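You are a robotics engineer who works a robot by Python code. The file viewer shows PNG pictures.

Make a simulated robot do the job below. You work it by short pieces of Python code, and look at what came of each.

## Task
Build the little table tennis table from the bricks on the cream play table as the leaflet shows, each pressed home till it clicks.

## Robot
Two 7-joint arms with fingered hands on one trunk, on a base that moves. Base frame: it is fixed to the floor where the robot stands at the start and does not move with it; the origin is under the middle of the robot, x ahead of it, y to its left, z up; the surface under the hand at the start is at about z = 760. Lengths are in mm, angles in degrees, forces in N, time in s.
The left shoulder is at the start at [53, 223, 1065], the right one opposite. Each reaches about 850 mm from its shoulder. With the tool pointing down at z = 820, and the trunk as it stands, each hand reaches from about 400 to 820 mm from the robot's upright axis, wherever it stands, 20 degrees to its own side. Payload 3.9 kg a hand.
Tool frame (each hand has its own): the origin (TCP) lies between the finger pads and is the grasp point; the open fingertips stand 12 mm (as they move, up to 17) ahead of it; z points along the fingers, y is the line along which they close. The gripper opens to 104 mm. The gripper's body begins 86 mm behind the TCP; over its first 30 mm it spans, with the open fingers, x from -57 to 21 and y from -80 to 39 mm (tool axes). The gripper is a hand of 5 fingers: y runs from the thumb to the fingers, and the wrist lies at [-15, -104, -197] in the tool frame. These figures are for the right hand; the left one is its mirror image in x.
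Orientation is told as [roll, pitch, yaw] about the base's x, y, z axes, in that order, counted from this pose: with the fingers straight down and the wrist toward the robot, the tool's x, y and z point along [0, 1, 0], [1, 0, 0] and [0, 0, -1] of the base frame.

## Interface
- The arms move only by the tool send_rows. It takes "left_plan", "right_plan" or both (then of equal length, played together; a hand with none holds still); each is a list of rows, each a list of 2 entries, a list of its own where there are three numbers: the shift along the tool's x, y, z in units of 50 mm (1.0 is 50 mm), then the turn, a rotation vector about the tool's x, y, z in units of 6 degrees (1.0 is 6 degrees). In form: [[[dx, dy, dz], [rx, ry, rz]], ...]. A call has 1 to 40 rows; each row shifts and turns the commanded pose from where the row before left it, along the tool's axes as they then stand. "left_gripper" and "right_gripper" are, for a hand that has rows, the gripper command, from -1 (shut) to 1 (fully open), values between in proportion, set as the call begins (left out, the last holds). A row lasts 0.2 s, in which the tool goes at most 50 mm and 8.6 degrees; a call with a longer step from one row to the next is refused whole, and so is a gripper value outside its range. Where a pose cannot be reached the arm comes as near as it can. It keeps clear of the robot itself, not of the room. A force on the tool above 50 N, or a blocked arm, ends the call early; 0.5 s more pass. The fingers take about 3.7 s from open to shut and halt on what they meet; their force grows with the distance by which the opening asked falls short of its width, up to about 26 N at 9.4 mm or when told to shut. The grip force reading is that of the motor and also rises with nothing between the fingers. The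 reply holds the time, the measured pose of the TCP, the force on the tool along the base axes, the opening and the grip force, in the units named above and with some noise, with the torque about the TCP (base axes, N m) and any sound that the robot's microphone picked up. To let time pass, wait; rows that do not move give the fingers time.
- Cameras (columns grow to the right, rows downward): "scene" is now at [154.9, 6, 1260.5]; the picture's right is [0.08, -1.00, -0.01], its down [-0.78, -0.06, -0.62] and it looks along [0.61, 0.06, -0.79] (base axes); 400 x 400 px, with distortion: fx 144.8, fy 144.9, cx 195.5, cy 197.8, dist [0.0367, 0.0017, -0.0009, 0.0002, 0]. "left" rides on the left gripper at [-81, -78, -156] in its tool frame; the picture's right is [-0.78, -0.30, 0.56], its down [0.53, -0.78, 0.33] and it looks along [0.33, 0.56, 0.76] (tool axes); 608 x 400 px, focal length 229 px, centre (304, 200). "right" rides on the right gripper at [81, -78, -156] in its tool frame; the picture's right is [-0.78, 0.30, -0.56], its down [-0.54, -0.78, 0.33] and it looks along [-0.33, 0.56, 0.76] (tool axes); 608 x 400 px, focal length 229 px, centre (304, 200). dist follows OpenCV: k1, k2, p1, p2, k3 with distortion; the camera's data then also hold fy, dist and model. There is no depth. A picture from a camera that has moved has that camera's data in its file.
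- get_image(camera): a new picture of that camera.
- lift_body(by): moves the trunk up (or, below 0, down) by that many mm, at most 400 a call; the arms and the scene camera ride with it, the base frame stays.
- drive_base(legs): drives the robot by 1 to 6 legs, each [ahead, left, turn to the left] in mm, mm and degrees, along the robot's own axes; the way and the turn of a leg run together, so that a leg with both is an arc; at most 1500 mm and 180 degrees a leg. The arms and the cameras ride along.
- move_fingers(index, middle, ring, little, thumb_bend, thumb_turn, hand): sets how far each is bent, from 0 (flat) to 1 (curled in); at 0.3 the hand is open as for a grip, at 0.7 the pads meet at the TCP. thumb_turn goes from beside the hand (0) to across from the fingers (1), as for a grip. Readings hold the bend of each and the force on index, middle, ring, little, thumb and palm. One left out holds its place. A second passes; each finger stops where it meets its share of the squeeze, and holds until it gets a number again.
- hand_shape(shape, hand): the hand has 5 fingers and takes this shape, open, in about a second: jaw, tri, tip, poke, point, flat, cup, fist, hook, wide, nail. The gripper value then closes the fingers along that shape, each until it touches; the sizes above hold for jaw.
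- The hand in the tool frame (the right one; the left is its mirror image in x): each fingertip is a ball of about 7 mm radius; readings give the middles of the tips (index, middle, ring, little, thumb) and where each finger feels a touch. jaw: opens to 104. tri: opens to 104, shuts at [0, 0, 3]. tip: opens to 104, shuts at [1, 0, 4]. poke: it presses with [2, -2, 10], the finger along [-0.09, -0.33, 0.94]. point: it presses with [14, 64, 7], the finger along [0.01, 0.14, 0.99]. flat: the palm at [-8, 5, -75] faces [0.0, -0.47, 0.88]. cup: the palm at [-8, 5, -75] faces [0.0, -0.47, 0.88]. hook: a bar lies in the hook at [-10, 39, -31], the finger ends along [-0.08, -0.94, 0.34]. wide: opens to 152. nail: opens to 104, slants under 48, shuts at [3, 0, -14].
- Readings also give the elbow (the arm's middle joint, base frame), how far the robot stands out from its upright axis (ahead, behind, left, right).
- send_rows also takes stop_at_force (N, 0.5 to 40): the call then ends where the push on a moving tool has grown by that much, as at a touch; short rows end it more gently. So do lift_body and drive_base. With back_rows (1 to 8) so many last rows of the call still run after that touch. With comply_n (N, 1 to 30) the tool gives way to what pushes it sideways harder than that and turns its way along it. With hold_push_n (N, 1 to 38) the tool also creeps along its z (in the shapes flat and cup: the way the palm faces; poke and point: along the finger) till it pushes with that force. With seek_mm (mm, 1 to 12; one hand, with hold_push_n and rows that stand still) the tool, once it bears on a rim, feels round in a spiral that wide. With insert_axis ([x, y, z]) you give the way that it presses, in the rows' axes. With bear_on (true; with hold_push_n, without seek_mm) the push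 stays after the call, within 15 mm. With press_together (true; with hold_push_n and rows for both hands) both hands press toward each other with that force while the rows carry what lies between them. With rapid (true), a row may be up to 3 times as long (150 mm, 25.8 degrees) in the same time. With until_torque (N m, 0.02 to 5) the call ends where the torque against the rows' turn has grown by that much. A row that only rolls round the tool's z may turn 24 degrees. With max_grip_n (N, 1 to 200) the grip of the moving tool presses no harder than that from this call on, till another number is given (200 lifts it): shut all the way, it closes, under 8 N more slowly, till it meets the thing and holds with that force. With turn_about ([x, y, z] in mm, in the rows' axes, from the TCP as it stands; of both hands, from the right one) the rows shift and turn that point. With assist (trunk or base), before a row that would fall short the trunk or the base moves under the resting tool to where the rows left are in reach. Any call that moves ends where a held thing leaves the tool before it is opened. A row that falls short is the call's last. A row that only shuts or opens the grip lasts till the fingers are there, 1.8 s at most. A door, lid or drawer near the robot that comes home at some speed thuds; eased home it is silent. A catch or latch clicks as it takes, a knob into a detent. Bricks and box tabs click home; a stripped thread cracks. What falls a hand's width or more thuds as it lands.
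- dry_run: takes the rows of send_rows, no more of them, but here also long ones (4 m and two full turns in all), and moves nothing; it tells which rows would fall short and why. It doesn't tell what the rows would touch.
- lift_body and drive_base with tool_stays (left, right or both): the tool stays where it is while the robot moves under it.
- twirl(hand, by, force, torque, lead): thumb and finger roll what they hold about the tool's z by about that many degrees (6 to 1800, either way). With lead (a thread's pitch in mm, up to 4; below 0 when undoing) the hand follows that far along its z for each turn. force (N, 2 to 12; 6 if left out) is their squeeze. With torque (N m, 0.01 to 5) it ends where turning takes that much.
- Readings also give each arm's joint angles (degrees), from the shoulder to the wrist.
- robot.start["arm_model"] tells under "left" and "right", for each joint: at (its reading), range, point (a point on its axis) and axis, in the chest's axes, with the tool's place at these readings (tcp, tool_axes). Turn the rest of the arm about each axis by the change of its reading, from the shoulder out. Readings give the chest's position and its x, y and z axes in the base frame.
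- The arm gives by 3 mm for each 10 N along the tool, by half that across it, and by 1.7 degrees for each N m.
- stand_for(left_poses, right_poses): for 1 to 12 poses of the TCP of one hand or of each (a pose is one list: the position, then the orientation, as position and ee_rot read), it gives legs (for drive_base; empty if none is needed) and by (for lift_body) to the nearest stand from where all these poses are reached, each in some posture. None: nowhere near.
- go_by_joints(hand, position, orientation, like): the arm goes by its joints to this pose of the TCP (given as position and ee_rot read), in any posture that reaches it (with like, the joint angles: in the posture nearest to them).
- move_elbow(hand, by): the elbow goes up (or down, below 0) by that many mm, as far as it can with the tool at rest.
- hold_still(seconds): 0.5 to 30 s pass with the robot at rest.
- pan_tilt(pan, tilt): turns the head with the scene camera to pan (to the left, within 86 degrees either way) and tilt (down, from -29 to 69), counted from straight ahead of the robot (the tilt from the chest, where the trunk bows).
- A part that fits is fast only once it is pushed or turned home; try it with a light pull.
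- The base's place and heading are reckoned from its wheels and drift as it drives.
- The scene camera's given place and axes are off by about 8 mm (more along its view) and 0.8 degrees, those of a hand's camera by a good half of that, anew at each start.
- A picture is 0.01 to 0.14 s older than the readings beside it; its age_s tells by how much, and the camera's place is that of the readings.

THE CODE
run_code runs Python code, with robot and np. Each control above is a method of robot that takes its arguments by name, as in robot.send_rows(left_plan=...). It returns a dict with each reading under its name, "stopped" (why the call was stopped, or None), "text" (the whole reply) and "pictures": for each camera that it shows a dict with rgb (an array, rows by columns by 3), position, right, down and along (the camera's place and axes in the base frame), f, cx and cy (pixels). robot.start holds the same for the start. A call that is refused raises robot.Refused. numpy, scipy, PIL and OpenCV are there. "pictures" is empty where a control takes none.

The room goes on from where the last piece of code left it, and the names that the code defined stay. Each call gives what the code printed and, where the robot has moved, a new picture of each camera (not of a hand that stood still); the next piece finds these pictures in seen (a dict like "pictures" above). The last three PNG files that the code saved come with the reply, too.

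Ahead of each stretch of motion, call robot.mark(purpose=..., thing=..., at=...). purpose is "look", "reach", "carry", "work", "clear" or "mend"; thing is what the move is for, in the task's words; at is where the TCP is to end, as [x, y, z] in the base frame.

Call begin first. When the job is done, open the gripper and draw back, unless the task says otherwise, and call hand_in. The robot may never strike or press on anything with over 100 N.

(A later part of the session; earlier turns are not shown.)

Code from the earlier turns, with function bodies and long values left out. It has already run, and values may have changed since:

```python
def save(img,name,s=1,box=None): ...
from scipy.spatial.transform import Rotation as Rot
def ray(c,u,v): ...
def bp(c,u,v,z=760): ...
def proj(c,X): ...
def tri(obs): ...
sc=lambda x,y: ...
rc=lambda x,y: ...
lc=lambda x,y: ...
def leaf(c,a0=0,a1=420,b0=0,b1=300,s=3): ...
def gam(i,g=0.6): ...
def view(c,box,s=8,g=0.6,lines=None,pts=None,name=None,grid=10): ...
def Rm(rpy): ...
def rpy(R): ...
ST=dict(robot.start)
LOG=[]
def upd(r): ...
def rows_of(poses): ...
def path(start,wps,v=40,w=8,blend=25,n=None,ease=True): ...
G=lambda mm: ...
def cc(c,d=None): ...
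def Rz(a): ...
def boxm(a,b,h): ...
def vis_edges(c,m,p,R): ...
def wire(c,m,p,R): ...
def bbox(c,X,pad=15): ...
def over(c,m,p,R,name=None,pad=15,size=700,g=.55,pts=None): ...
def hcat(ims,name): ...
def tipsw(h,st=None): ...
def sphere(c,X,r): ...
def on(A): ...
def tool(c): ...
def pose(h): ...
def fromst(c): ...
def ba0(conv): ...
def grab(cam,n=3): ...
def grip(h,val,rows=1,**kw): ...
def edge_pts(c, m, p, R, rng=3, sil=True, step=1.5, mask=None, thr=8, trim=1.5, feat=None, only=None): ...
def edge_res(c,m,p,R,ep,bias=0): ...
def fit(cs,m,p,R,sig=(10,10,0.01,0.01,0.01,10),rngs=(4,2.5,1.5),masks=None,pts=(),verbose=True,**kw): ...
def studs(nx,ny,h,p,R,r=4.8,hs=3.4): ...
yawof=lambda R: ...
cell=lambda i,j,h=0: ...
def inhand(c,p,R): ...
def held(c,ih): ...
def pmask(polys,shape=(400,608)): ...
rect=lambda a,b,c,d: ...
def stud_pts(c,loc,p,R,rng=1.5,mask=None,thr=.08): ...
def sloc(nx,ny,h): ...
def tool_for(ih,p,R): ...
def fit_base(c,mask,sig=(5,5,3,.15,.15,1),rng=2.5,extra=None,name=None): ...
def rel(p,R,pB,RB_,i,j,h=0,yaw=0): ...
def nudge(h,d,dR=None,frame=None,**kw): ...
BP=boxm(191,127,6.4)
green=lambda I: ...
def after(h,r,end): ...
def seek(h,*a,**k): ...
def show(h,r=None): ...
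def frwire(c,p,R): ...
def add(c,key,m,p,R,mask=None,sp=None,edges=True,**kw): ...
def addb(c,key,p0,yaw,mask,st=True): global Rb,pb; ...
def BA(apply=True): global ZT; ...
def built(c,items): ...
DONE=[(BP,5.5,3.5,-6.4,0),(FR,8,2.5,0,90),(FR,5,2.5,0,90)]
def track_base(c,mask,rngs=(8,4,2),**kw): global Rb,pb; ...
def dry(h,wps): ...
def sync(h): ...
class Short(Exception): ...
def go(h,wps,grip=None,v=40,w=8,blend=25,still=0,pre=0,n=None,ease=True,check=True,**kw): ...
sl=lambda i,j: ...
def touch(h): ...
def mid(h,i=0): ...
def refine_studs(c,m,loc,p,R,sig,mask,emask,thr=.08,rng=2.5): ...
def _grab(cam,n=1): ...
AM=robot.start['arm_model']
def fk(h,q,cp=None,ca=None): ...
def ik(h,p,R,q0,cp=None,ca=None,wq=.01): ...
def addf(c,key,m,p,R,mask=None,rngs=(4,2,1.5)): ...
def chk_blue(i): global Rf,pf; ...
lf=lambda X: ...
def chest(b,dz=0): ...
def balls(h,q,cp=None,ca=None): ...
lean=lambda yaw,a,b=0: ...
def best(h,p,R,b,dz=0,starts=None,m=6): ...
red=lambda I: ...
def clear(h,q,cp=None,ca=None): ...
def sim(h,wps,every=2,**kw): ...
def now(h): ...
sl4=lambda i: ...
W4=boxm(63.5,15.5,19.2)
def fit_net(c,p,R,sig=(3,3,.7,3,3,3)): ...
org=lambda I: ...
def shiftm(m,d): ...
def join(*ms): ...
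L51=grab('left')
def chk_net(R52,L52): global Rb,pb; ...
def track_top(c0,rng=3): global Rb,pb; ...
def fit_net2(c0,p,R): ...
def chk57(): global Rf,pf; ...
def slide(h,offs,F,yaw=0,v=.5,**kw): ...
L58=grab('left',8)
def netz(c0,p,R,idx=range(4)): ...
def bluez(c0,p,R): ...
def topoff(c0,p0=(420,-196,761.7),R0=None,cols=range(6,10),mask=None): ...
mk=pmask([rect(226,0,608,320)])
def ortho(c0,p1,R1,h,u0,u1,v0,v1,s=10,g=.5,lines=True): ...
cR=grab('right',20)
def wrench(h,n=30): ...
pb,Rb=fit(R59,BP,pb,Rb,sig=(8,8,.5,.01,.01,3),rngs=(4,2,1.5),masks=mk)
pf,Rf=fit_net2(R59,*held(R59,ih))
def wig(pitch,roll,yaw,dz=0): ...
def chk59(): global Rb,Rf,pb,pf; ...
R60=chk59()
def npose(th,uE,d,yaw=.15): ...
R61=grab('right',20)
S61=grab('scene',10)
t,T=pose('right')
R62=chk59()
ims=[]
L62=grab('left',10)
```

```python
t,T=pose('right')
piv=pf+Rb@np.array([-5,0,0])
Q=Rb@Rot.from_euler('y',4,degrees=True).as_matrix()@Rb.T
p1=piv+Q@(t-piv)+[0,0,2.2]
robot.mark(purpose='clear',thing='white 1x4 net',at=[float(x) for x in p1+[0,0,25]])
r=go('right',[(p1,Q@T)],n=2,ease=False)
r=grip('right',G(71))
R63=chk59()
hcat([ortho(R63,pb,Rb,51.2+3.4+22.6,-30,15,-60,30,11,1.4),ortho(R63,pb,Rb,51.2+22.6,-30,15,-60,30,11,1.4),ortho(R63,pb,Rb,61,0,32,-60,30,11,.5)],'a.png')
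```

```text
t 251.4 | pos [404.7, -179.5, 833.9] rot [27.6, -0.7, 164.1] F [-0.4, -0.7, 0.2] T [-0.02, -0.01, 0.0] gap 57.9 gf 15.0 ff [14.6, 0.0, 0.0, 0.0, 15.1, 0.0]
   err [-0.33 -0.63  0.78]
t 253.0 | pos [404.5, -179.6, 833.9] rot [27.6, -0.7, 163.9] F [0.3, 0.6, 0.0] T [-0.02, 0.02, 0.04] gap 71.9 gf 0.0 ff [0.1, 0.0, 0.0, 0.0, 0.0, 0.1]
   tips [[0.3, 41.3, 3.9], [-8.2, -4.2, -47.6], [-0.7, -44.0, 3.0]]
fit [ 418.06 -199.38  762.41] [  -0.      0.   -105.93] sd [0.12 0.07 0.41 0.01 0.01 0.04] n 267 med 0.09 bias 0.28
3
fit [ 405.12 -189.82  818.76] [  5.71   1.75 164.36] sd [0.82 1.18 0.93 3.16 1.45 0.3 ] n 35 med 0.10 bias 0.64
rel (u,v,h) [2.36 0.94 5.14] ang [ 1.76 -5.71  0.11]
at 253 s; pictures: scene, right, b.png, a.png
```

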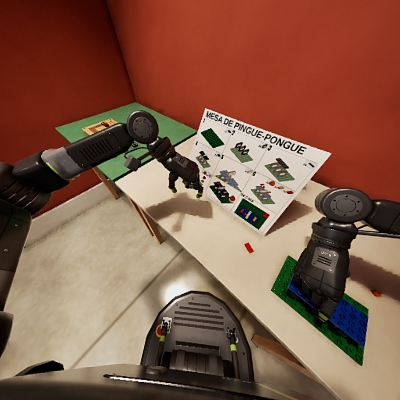

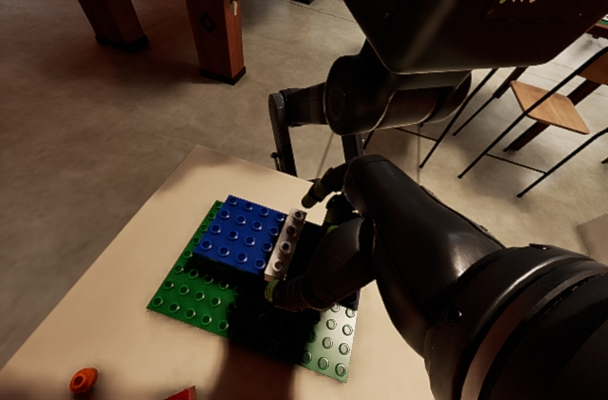

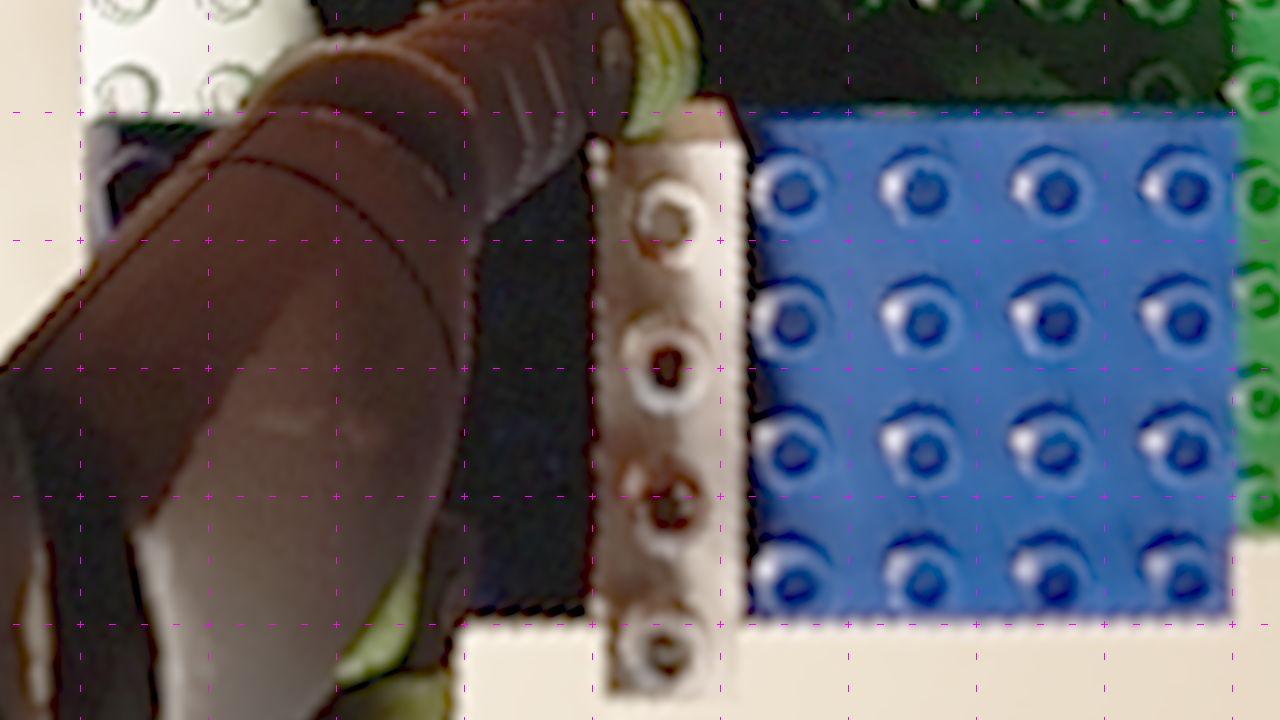

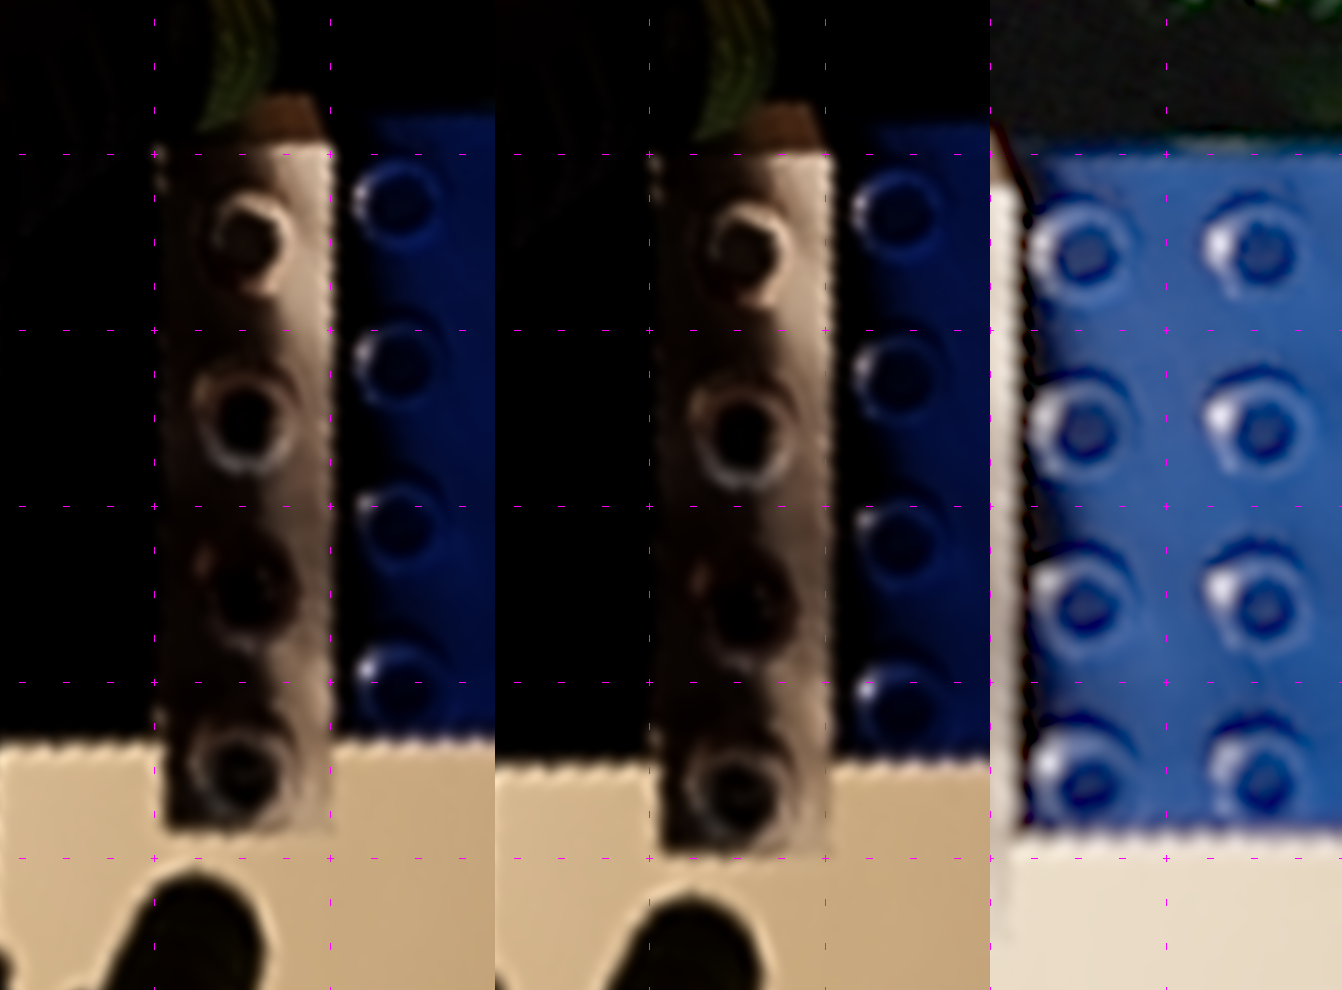

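```python
pb[2]=761.9
t,T=pose('right')
Tp=Rm([4,0,yawof(Rb)+270])
def tipat(p,T,off=(1.2,0,3.6)): return np.array(p)-T@np.array(off)
q=cell(5,2.5,44.8+3.4+22.6+8)
p2=tipat(q,Tp)+[0,0,7];print(p2,rpy(Tp))
robot.mark(purpose='reach',thing='white 1x4 net',at=[float(x) for x in p2])
r=go('right',[(t+[0,0,16],Rm([16,0,164])),(p2,Tp)],blend=8)
r=grip('right',-1,max_grip_n=12)
if r['right_finger_gap']>4: r=grip('right',-1,rows=1)
R64=grab('right',10)
pb,Rb=fit(R64,BP,pb,Rb,sig=(8,8,.5,.01,.01,3),rngs=(6,4,2,1.5),masks=mk)
c=cc(R64);view(c,(180,150,375,330),6,g=.5,lines=built(c,DONE[-2:])+wire(c,W4,cell(5,2.5,48.2),Rb@Rz(-90)),name='a.png')
view(c,(180,150,375,330),6,g=.5,name='b.png')
print(Rb.T@(pose('right')[0]+Tp@[1.2,0,3.6]-cell(5,2.5,78.8)))
```

```text
[ 405.27 -185.9   857.61] [  4.     0.   164.07]
t 254.5 | pos [406.0, -185.0, 857.4] rot [3.8, 0.1, 164.0] F [-0.1, -0.3, 0.0] T [0.0, -0.01, 0.01] gap 71.9 gf 0.2 ff [0.0, 0.0, 0.1, 0.0, 0.0, 0.0]
   err [ 0.73  0.9  -0.21]
t 257.6 | pos [405.9, -185.2, 857.4] rot [3.9, 0.1, 164.0] F [0.4, -0.4, 0.0] T [-0.03, 0.01, -0.03] gap 0.1 gf 3.1 ff [0.0, 0.0, 0.1, 0.0, 0.0, 0.0]
   tips [[2.0, 4.5, 3.7], [-8.2, -4.2, -47.6], [-0.7, -7.4, 2.8]]
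fit [ 419.08 -199.07  761.94] [  -0.      0.   -105.83] sd [0.09 0.1  0.42 0.01 0.01 0.04] n 269 med 0.17 bias -0.02
[-0.31 -0.46  6.75]
at 258 s; pictures: scene, right, a.png, b.png
```

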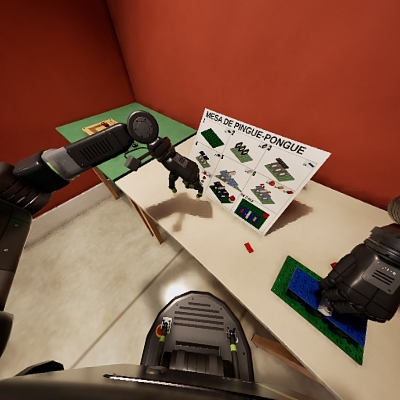

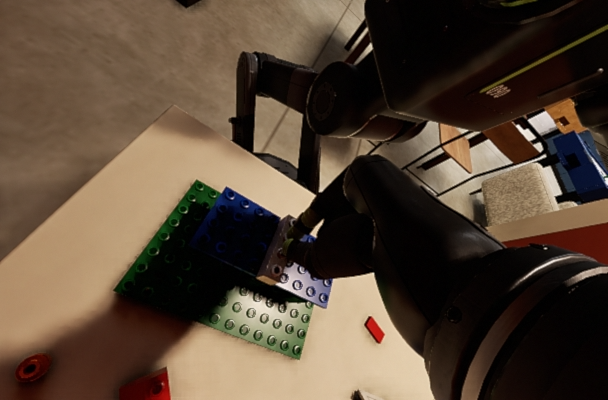

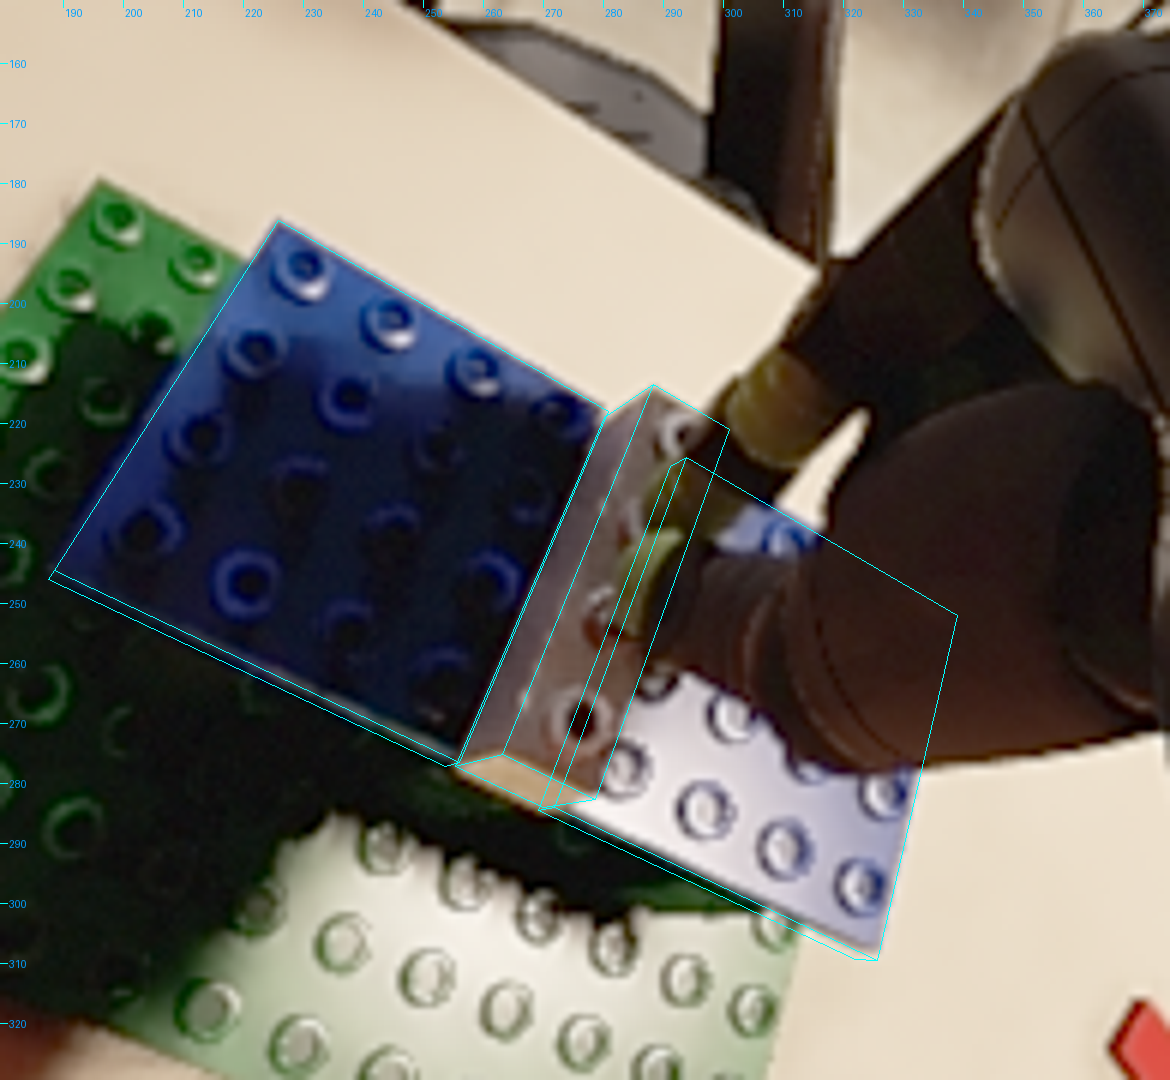

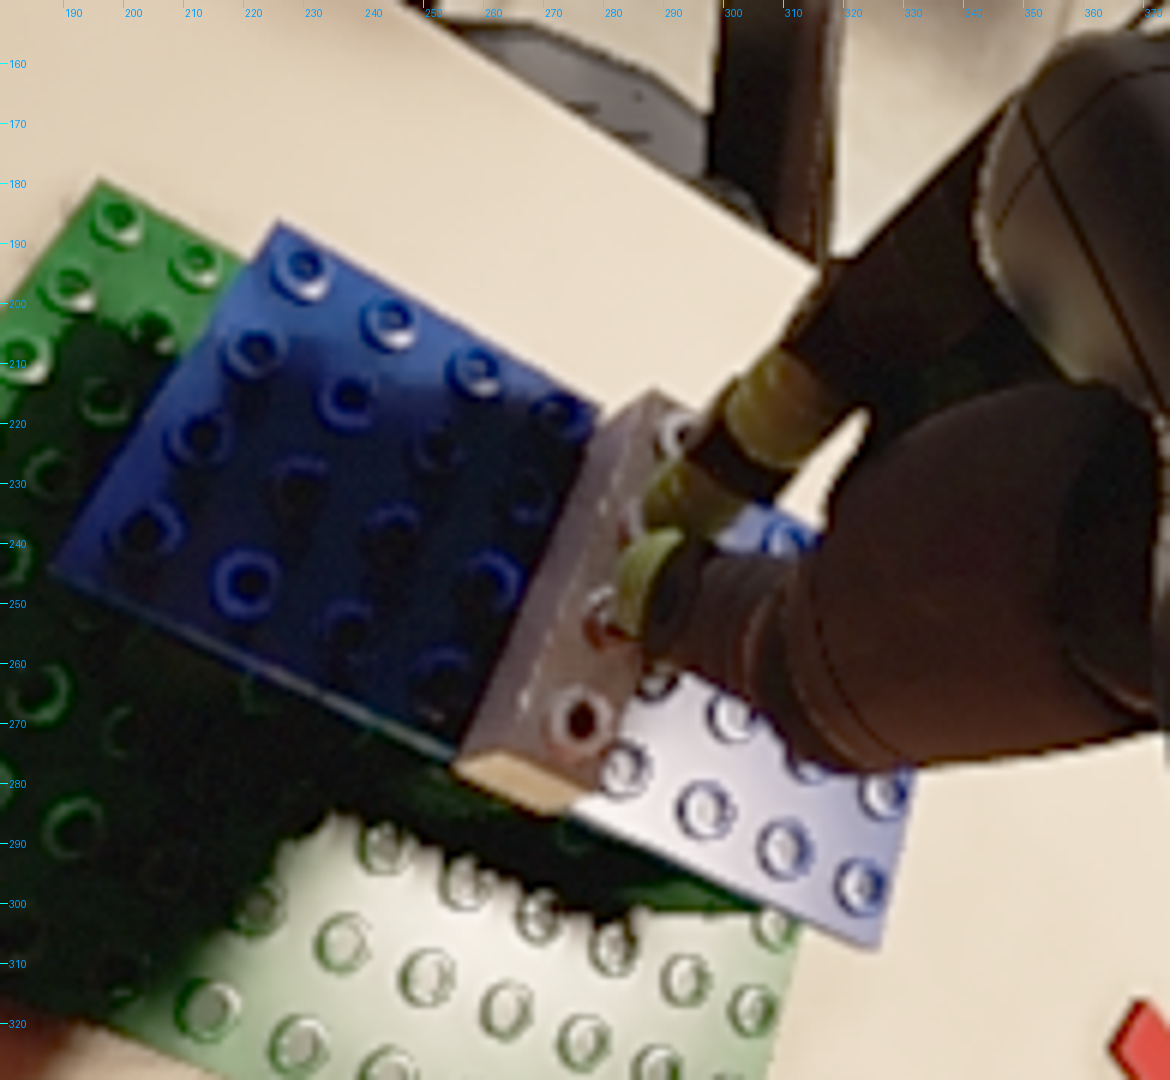

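```python
t,T=pose('right')
robot.mark(purpose='work',thing='white 1x4 net',at=[float(t[0]),float(t[1]),846.])
r=seek('right',26,0,8)
def look_top(name='a.png',items=(),box=(180,150,375,330),s=6,g=.5,n=10):
    global pb,Rb
    c0=grab('right',n)
    pb,Rb=fit(c0,BP,[pb[0],pb[1],761.9],Rb,sig=(8,8,.5,.01,.01,3),rngs=(6,4,2,1.5),masks=mk)
    c=cc(c0);view(c,box,s,g=g,lines=built(c,list(items)),name=name);return c0
R65=look_top(items=DONE[-2:]+[(W4,5,2.5,44.8,-90)])
```

```text
t 259.8 | pos [405.1, -184.2, 845.8] rot [4.0, 0.4, 163.9] F [-0.2, 0.1, 14.8] T [-0.12, -0.11, 0.0] gap 0.1 gf 12.4 ff [0.0, 0.1, 0.0, 0.0, 26.9, 0.0]
   >> heard: click
   tips [[2.6, 2.7, 4.0], [-8.3, -2.7, -55.9], [-1.4, -6.2, 3.6]]
fit [ 418.65 -199.27  761.66] [  -0.      0.   -105.96] sd [0.08 0.09 0.4  0.01 0.01 0.04] n 281 med 0.17 bias -0.24
at 260 s; pictures: scene, right, a.png
```

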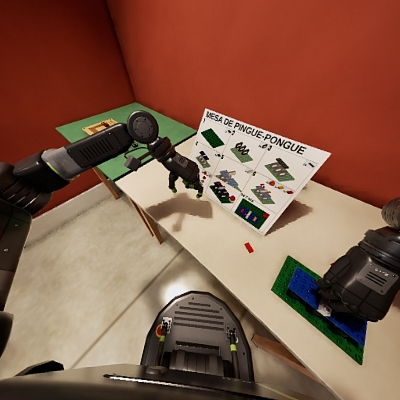

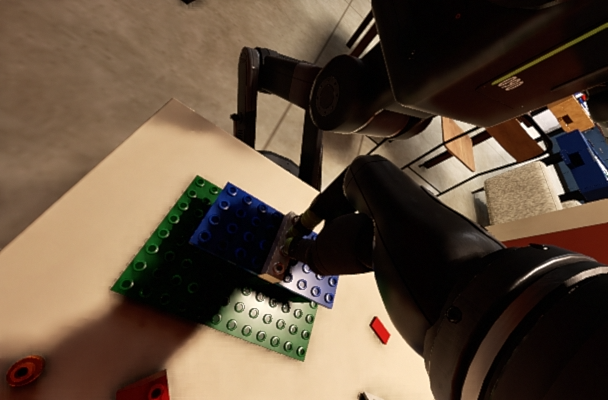

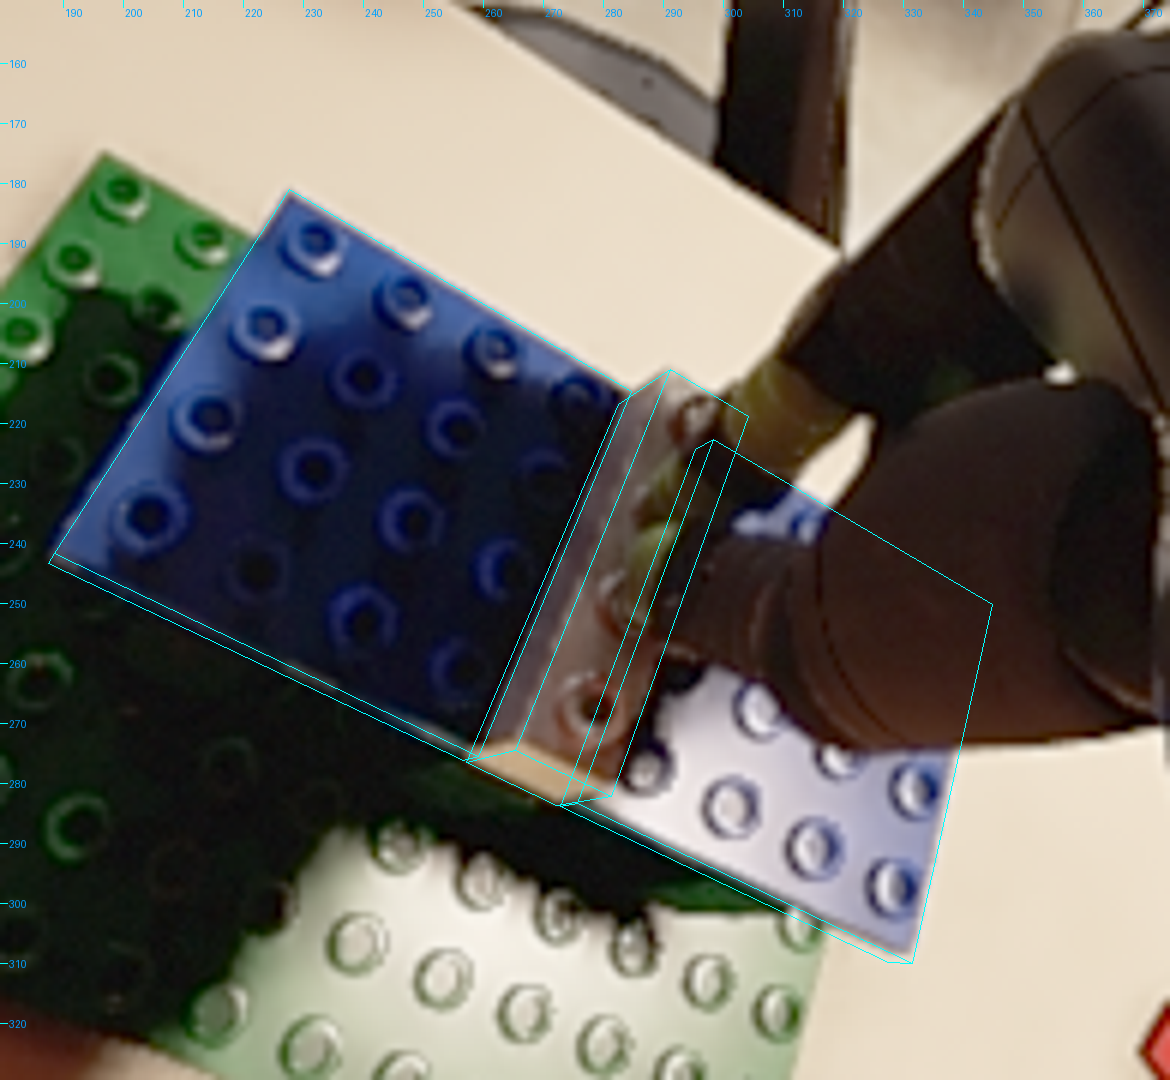

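```python
r=seek('right',33,0,6)
R66=look_top(items=DONE[-2:]+[(W4,5,2.5,44.8,-90)])
view(R66,(180,150,375,330),6,g=.5,name='b.png')
```

```text
t 261.8 | pos [406.2, -185.4, 846.2] rot [4.0, 0.9, 164.0] F [4.5, -3.4, 31.4] T [-0.21, -0.31, 0.04] gap 0.1 gf 12.4 ff [0.0, 0.0, 0.0, 0.0, 43.3, 0.1]
   tips [[3.7, 2.8, 3.4], [-7.9, -2.3, -58.1], [-1.4, -4.8, 2.8]]
fit [ 418.89 -199.92  762.03] [   0.      0.   -105.82] sd [0.08 0.1  0.41 0.01 0.01 0.04] n 277 med 0.15 bias -0.07
at 262 s; pictures: scene, a.png, b.png
```

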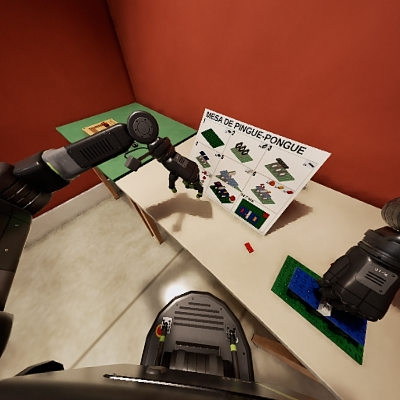

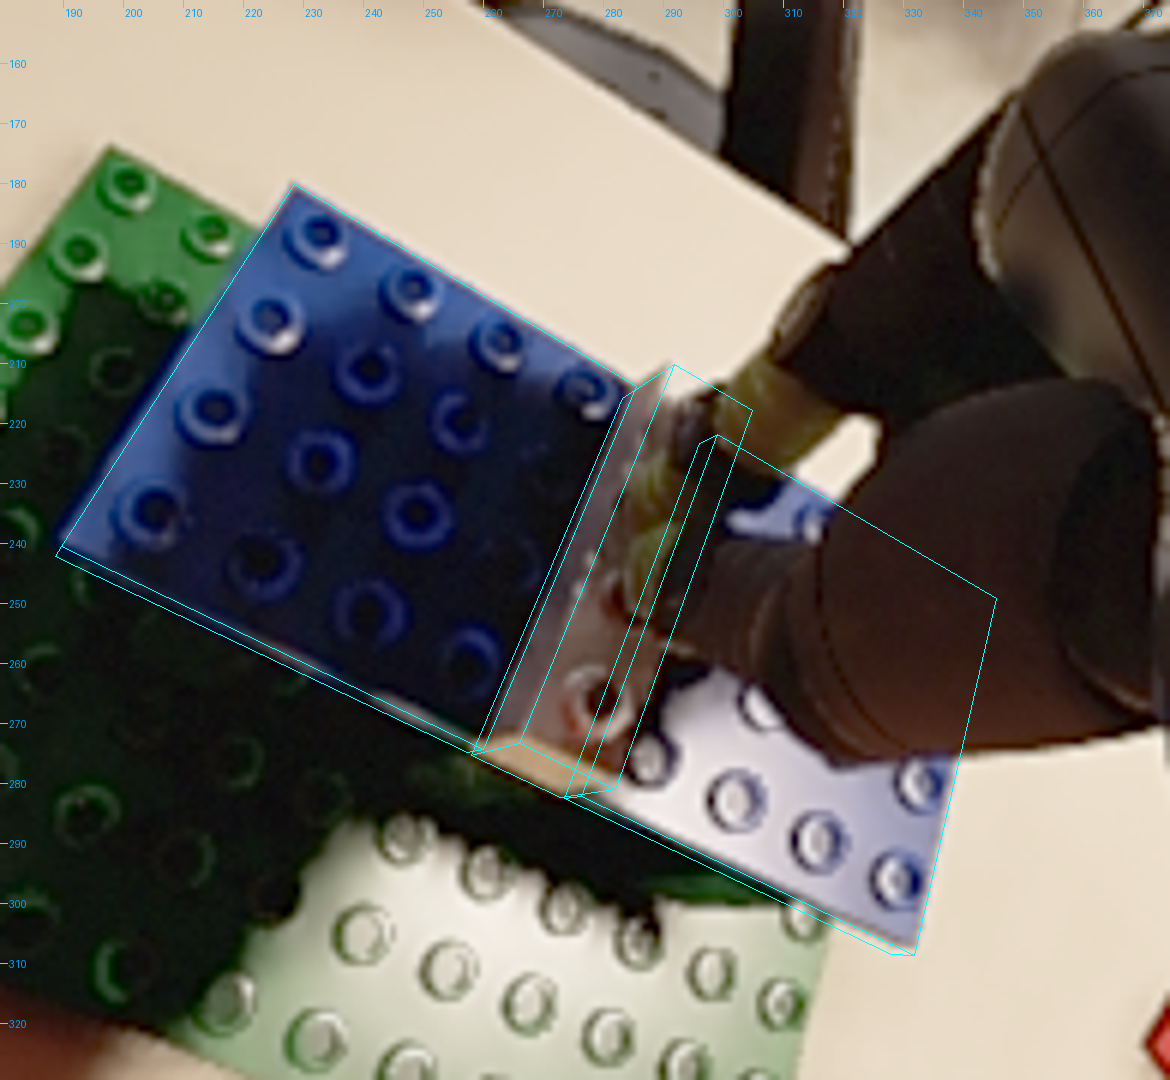

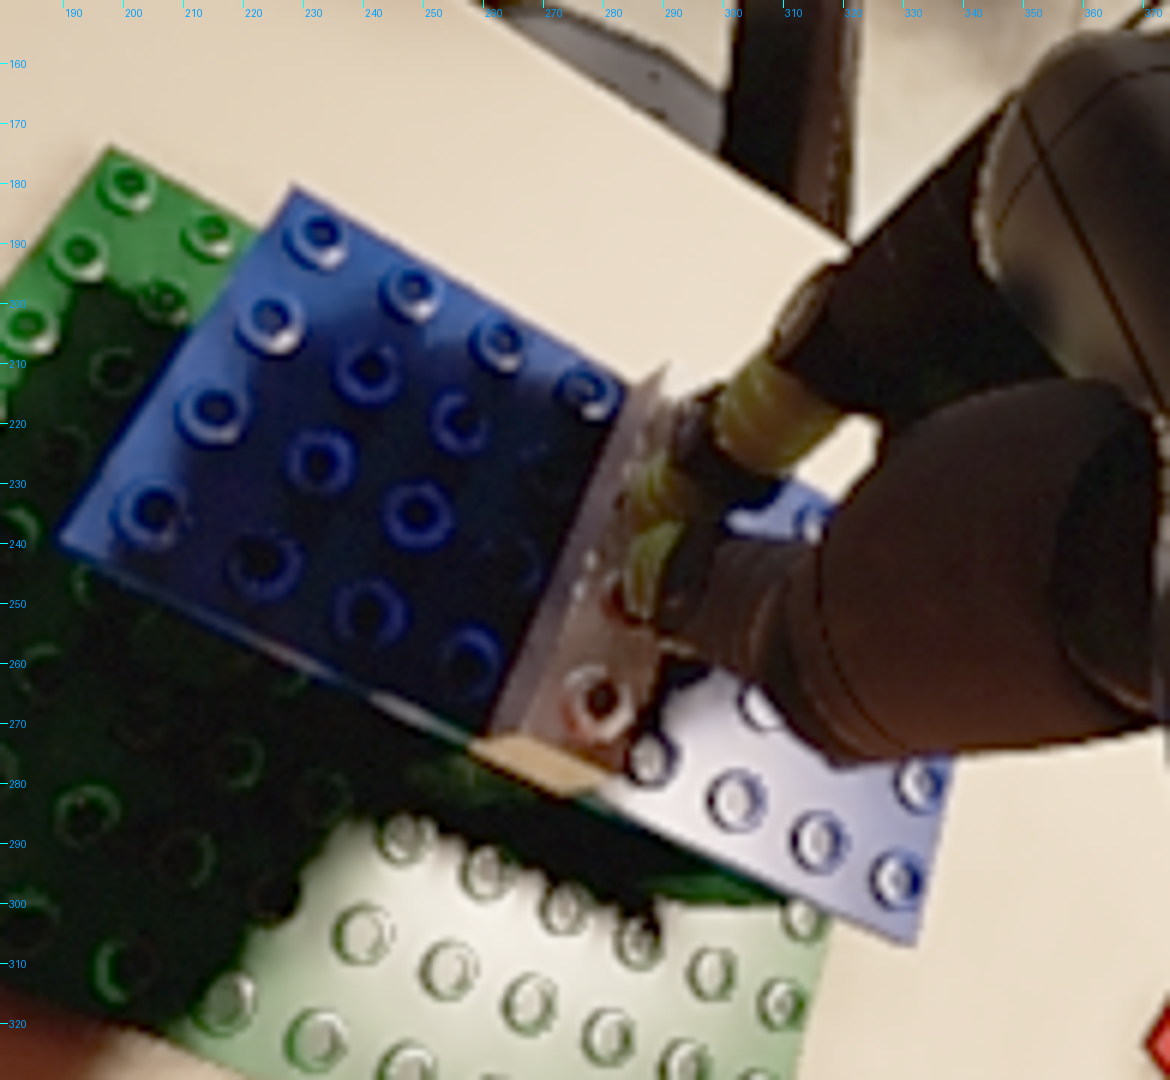

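```python
DONE.append((W4,5,2.5,44.8,-90))
def press_at(h,i,j,hh,F,Tp,via=(),rows=9,thing='',purpose='work',off=(1.2,0,3.6),gap=2):
    p=tipat(cell(i,j,hh+8-1.5),Tp,off)
    robot.mark(purpose=purpose,thing=thing,at=[float(x) for x in p])
    go(h,list(via)+[(p+[0,0,gap],Tp)],blend=8,v=25)
    return seek(h,F,0,rows)
t,T=pose('right');Tp=Rm([2,0,yawof(Rb)+270])
pL=tipat(cell(3,2.5,54.6+6.5),Tp)
r=press_at('right',3,2.45,54.6,34,Tp,via=[(t+[0,0,6],Tp),(np.r_[pL[:2],t[2]+4],Tp)],thing='left blue 4x4 plate',purpose='mend')
R67=look_top(items=DONE[-3:])
```

```text
t 263.0 | pos [413.8, -155.4, 834.9] rot [1.8, -0.9, 164.1] F [-0.3, 0.7, -1.1] T [0.0, 0.0, -0.04] gap 0.1 gf 2.3 ff [0.0, 0.0, 0.0, 0.0, 0.1, 0.1]
   err [-0.88  0.48  0.75]
t 265.5 | pos [415.1, -155.8, 833.6] rot [1.7, -0.2, 164.0] F [3.2, -3.5, 34.0] T [-0.19, -0.32, -0.03] gap 0.1 gf 11.8 ff [0.0, 0.0, 0.0, 0.0, 45.0, 0.0]
   tips [[2.5, 3.5, 4.3], [-8.3, -3.7, -57.1], [-1.9, -4.9, 3.4]]
fit [ 419.35 -199.24  761.8 ] [   0.      0.   -105.78] sd [0.09 0.07 0.37 0.01 0.01 0.03] n 320 med 0.13 bias -0.02
at 266 s; pictures: scene, right, a.png
```

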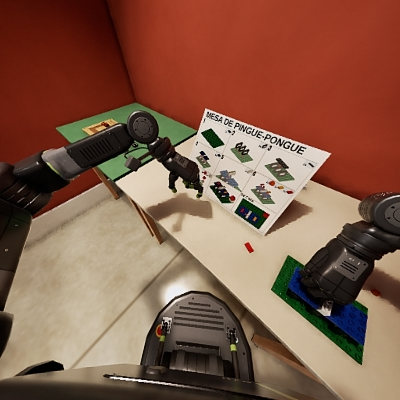

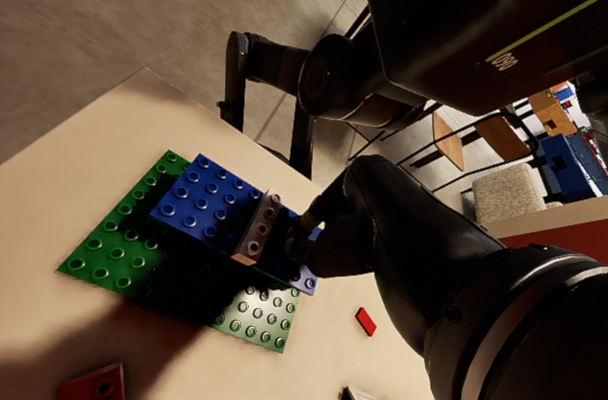

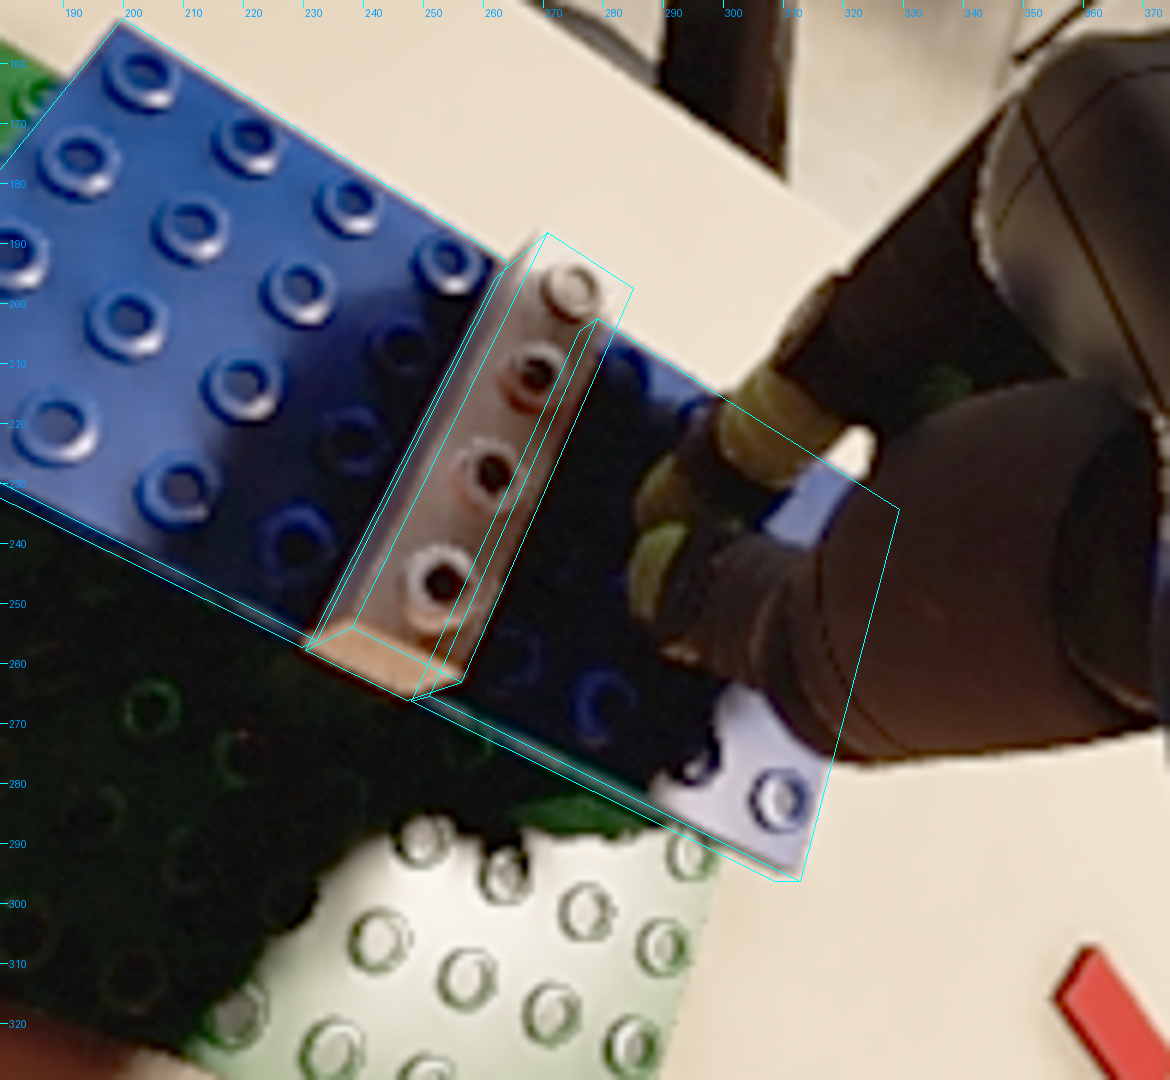

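```python
t,T=pose('right');pR_=tipat(cell(7,2.5,54.6+6.5),Tp)
r=press_at('right',7,2.35,54.6,34,Tp,via=[(np.r_[t[:2],856],Tp),(np.r_[pR_[:2],856],Tp)],thing='right blue 4x4 plate',purpose='mend',rows=8)
R68=look_top(items=DONE[-3:],box=(200,160,395,340))
```

```text
t 267.3 | pos [393.9, -216.4, 834.8] rot [2.3, -0.8, 164.6] F [0.3, -0.4, 0.3] T [-0.02, -0.02, -0.02] gap 0.1 gf 2.6 ff [0.0, 0.1, 0.0, 0.0, 0.1, 0.0]
   err [-1.58 -0.34 -0.06]
t 269.7 | pos [394.4, -215.8, 833.6] rot [2.2, -0.2, 164.5] F [3.8, -3.9, 36.3] T [-0.13, -0.14, -0.06] gap 0.1 gf 12.1 ff [0.0, 0.1, 0.1, 0.0, 39.1, 0.0]
   tips [[2.2, 3.8, 3.9], [-9.0, -3.0, -56.0], [-2.7, -4.5, 2.3]]
fit [ 417.45 -198.97  762.16] [   0.      0.   -105.69] sd [0.08 0.16 0.41 0.01 0.01 0.04] n 259 med 0.14 bias 0.21
at 270 s; pictures: scene, right, a.png
```

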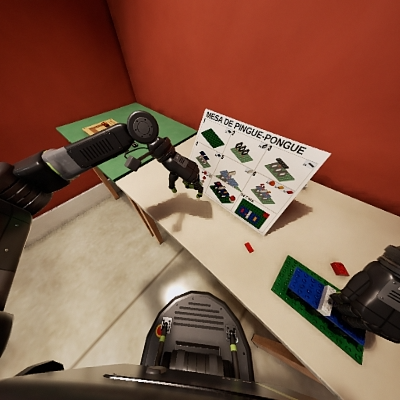

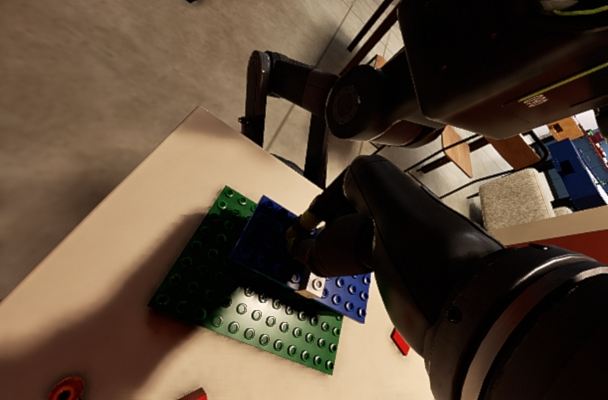

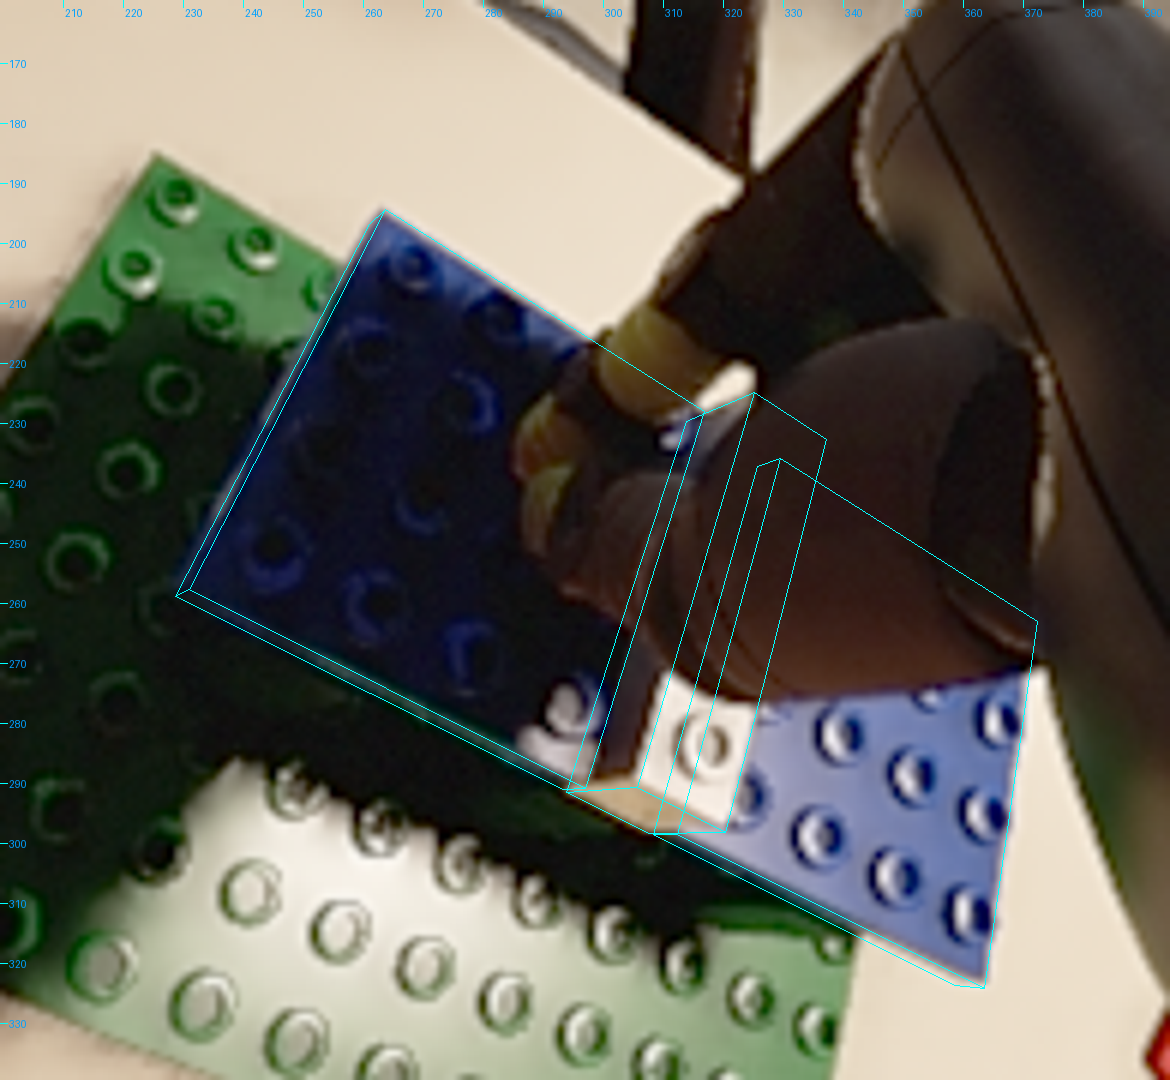

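```python
S1=(107,7.3,21.5)
pBall=np.array([509,-333,761.9])
print(AM['right']['range'],AM['left']['range'])
st=[ST['right_joint angles'],[78,36,-60,71,89,-69,-35],[70,40,-65,100,32,-94,76]]
def tryb(h,p,y,b,starts=None):
    e,c1,c2,q=best(h,np.array(p,float),Rm(y),b,starts=starts);return 'e%.0f l%.0f w%.0f %s'%(e,c1,c2,q.round(0))
for y in [180,164,140,120,90,60,30,0,-30]:
    print('ball',y,tryb('right',[509,-333,755],y,S1,st))
for y in [203,23]: print('slope',y,tryb('right',[529,-258,775],y,S1,st))
for y in [74,-106,164,-16]: print('corner',y,tryb('right',cell(10.5,6.5,14),y,S1,st))
for y in [-42,47.8,-132]: print('tile',y,tryb('left',[472,-6,755],y,S1))
for y in [-106,-16,164]: print('tile place',y,tryb('left',cell(2,2.5,48),y,S1))
```

```text
[[-66.0, 170.0], [-23.0, 147.0], [-147.0, 147.0], [2.0, 144.0], [-164.0, 164.0], [-115.0, 115.0], [-172.0, 172.0]] [[-66.0, 170.0], [-23.0, 147.0], [-147.0, 147.0], [2.0, 144.0], [-164.0, 164.0], [-115.0, 115.0], [-172.0, 172.0]]
ball 180 e0 l179 w200 [  82.   89.  -94.  105.  106. -100. -144.]
ball 164 e0 l208 w192 [  82.   92.  -95.  102.  113.  -95. -135.]
ball 140 e0 l231 w196 [  83.   97.  -97.  101.  121.  -86. -122.]
ball 120 e0 l234 w212 [  85.  102. -100.  102.  126.  -76. -111.]
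ball 90 e0 l241 w255 [  87.  111. -104.  108.  127.  -59.  -91.]
ball 60 e0 l249 w305 [  85.  120. -106.  118.  120.  -39.  -64.]
ball 30 e0 l255 w309 [  92.  127. -112.  129.   80.  -29.   -8.]
ball 0 e1 l227 w315 [ 59. 120. -96. 138.  17. -32.  88.]
ball -30 e22 l170 w305 [ 24. 115. -65. 138.  26. -50. 122.]
slope 203 e0 l64 w212 [  86.   76.  -93.  110.  102. -108. -146.]
slope 23 e4 l179 w308 [ 52. 114. -80. 138.  37. -26.  59.]
corner 74 e0 l222 w360 [  88.  127. -104.  131.  117.  -48.  -68.]
corner -106 e23 l108 w305 [ 122.   76. -141.  138.   83. -108. -166.]
corner 164 e0 l183 w268 [  84.   99.  -94.  121.  114.  -92. -123.]
corner -16 e71 l245 w347 [ 51. 126. -90. 138.  46. -22.  78.]
tile -42 e0 l32 w435 [ 62.   7. -79. 112.  38. -76.  33.]
tile 47.8 e8 l50 w419 [  87.  -17. -103.   97.   55. -109.  140.]
tile -132 e0 l26 w358 [ 74.  -5. -79.  76.  99. -86. -76.]
tile place -106 e0 l118 w419 [ 83. -15. -87.  88.  92. -64. -29.]
tile place -16 e24 l112 w460 [ 74. -17. -90. 110.  32. -94.  80.]
tile place 164 e83 l104 w398 [  90.  -17.  -90.   83.  113.  -86. -116.]
at 270 s; pictures: none, as the robot has not moved
```

```python
def cyl(r,h,n=24):
    t=np.linspace(0,2*np.pi,n,endpoint=False);V=np.array([[r*np.cos(a),r*np.sin(a),z] for z in (0,h) for a in t])
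    return V,[list(range(n))[::-1],list(range(n,2*n))]+[[i,(i+1)%n,n+(i+1)%n,n+i] for i in range(n)]
def ring(p,r,z,R=np.eye(3)):
    t=np.linspace(0,2*np.pi,33);return np.stack([r*np.cos(t),r*np.sin(t),0*t+z],-1)@R.T+p
def ballw(p,R=np.eye(3)): return [ring(p,7.7,0,R),ring(p,7.7,6.4,R),ring(p,4.8,9.8,R)]
ims=[]
for c0,uv in [(cR,(87,386)),(R60,(96,379)),(R63,(84,382)),(R64,(32,367))]:
    c=cc(c0);p=bp(c,*uv,z=766);print(p);p[2]=761.9
    ims.append(view(c,(uv[0]-22,uv[1]-22,uv[0]+22,min(400,uv[1]+22)),7,g=.7,lines=ballw(p)))
hcat(ims,'a.png')
```

```text
[ 506.82 -334.64  766.  ]
[ 507.45 -333.46  766.  ]
[ 507.03 -334.89  766.  ]
[ 506.1  -335.39  766.  ]
at 270 s; pictures: a.png
```

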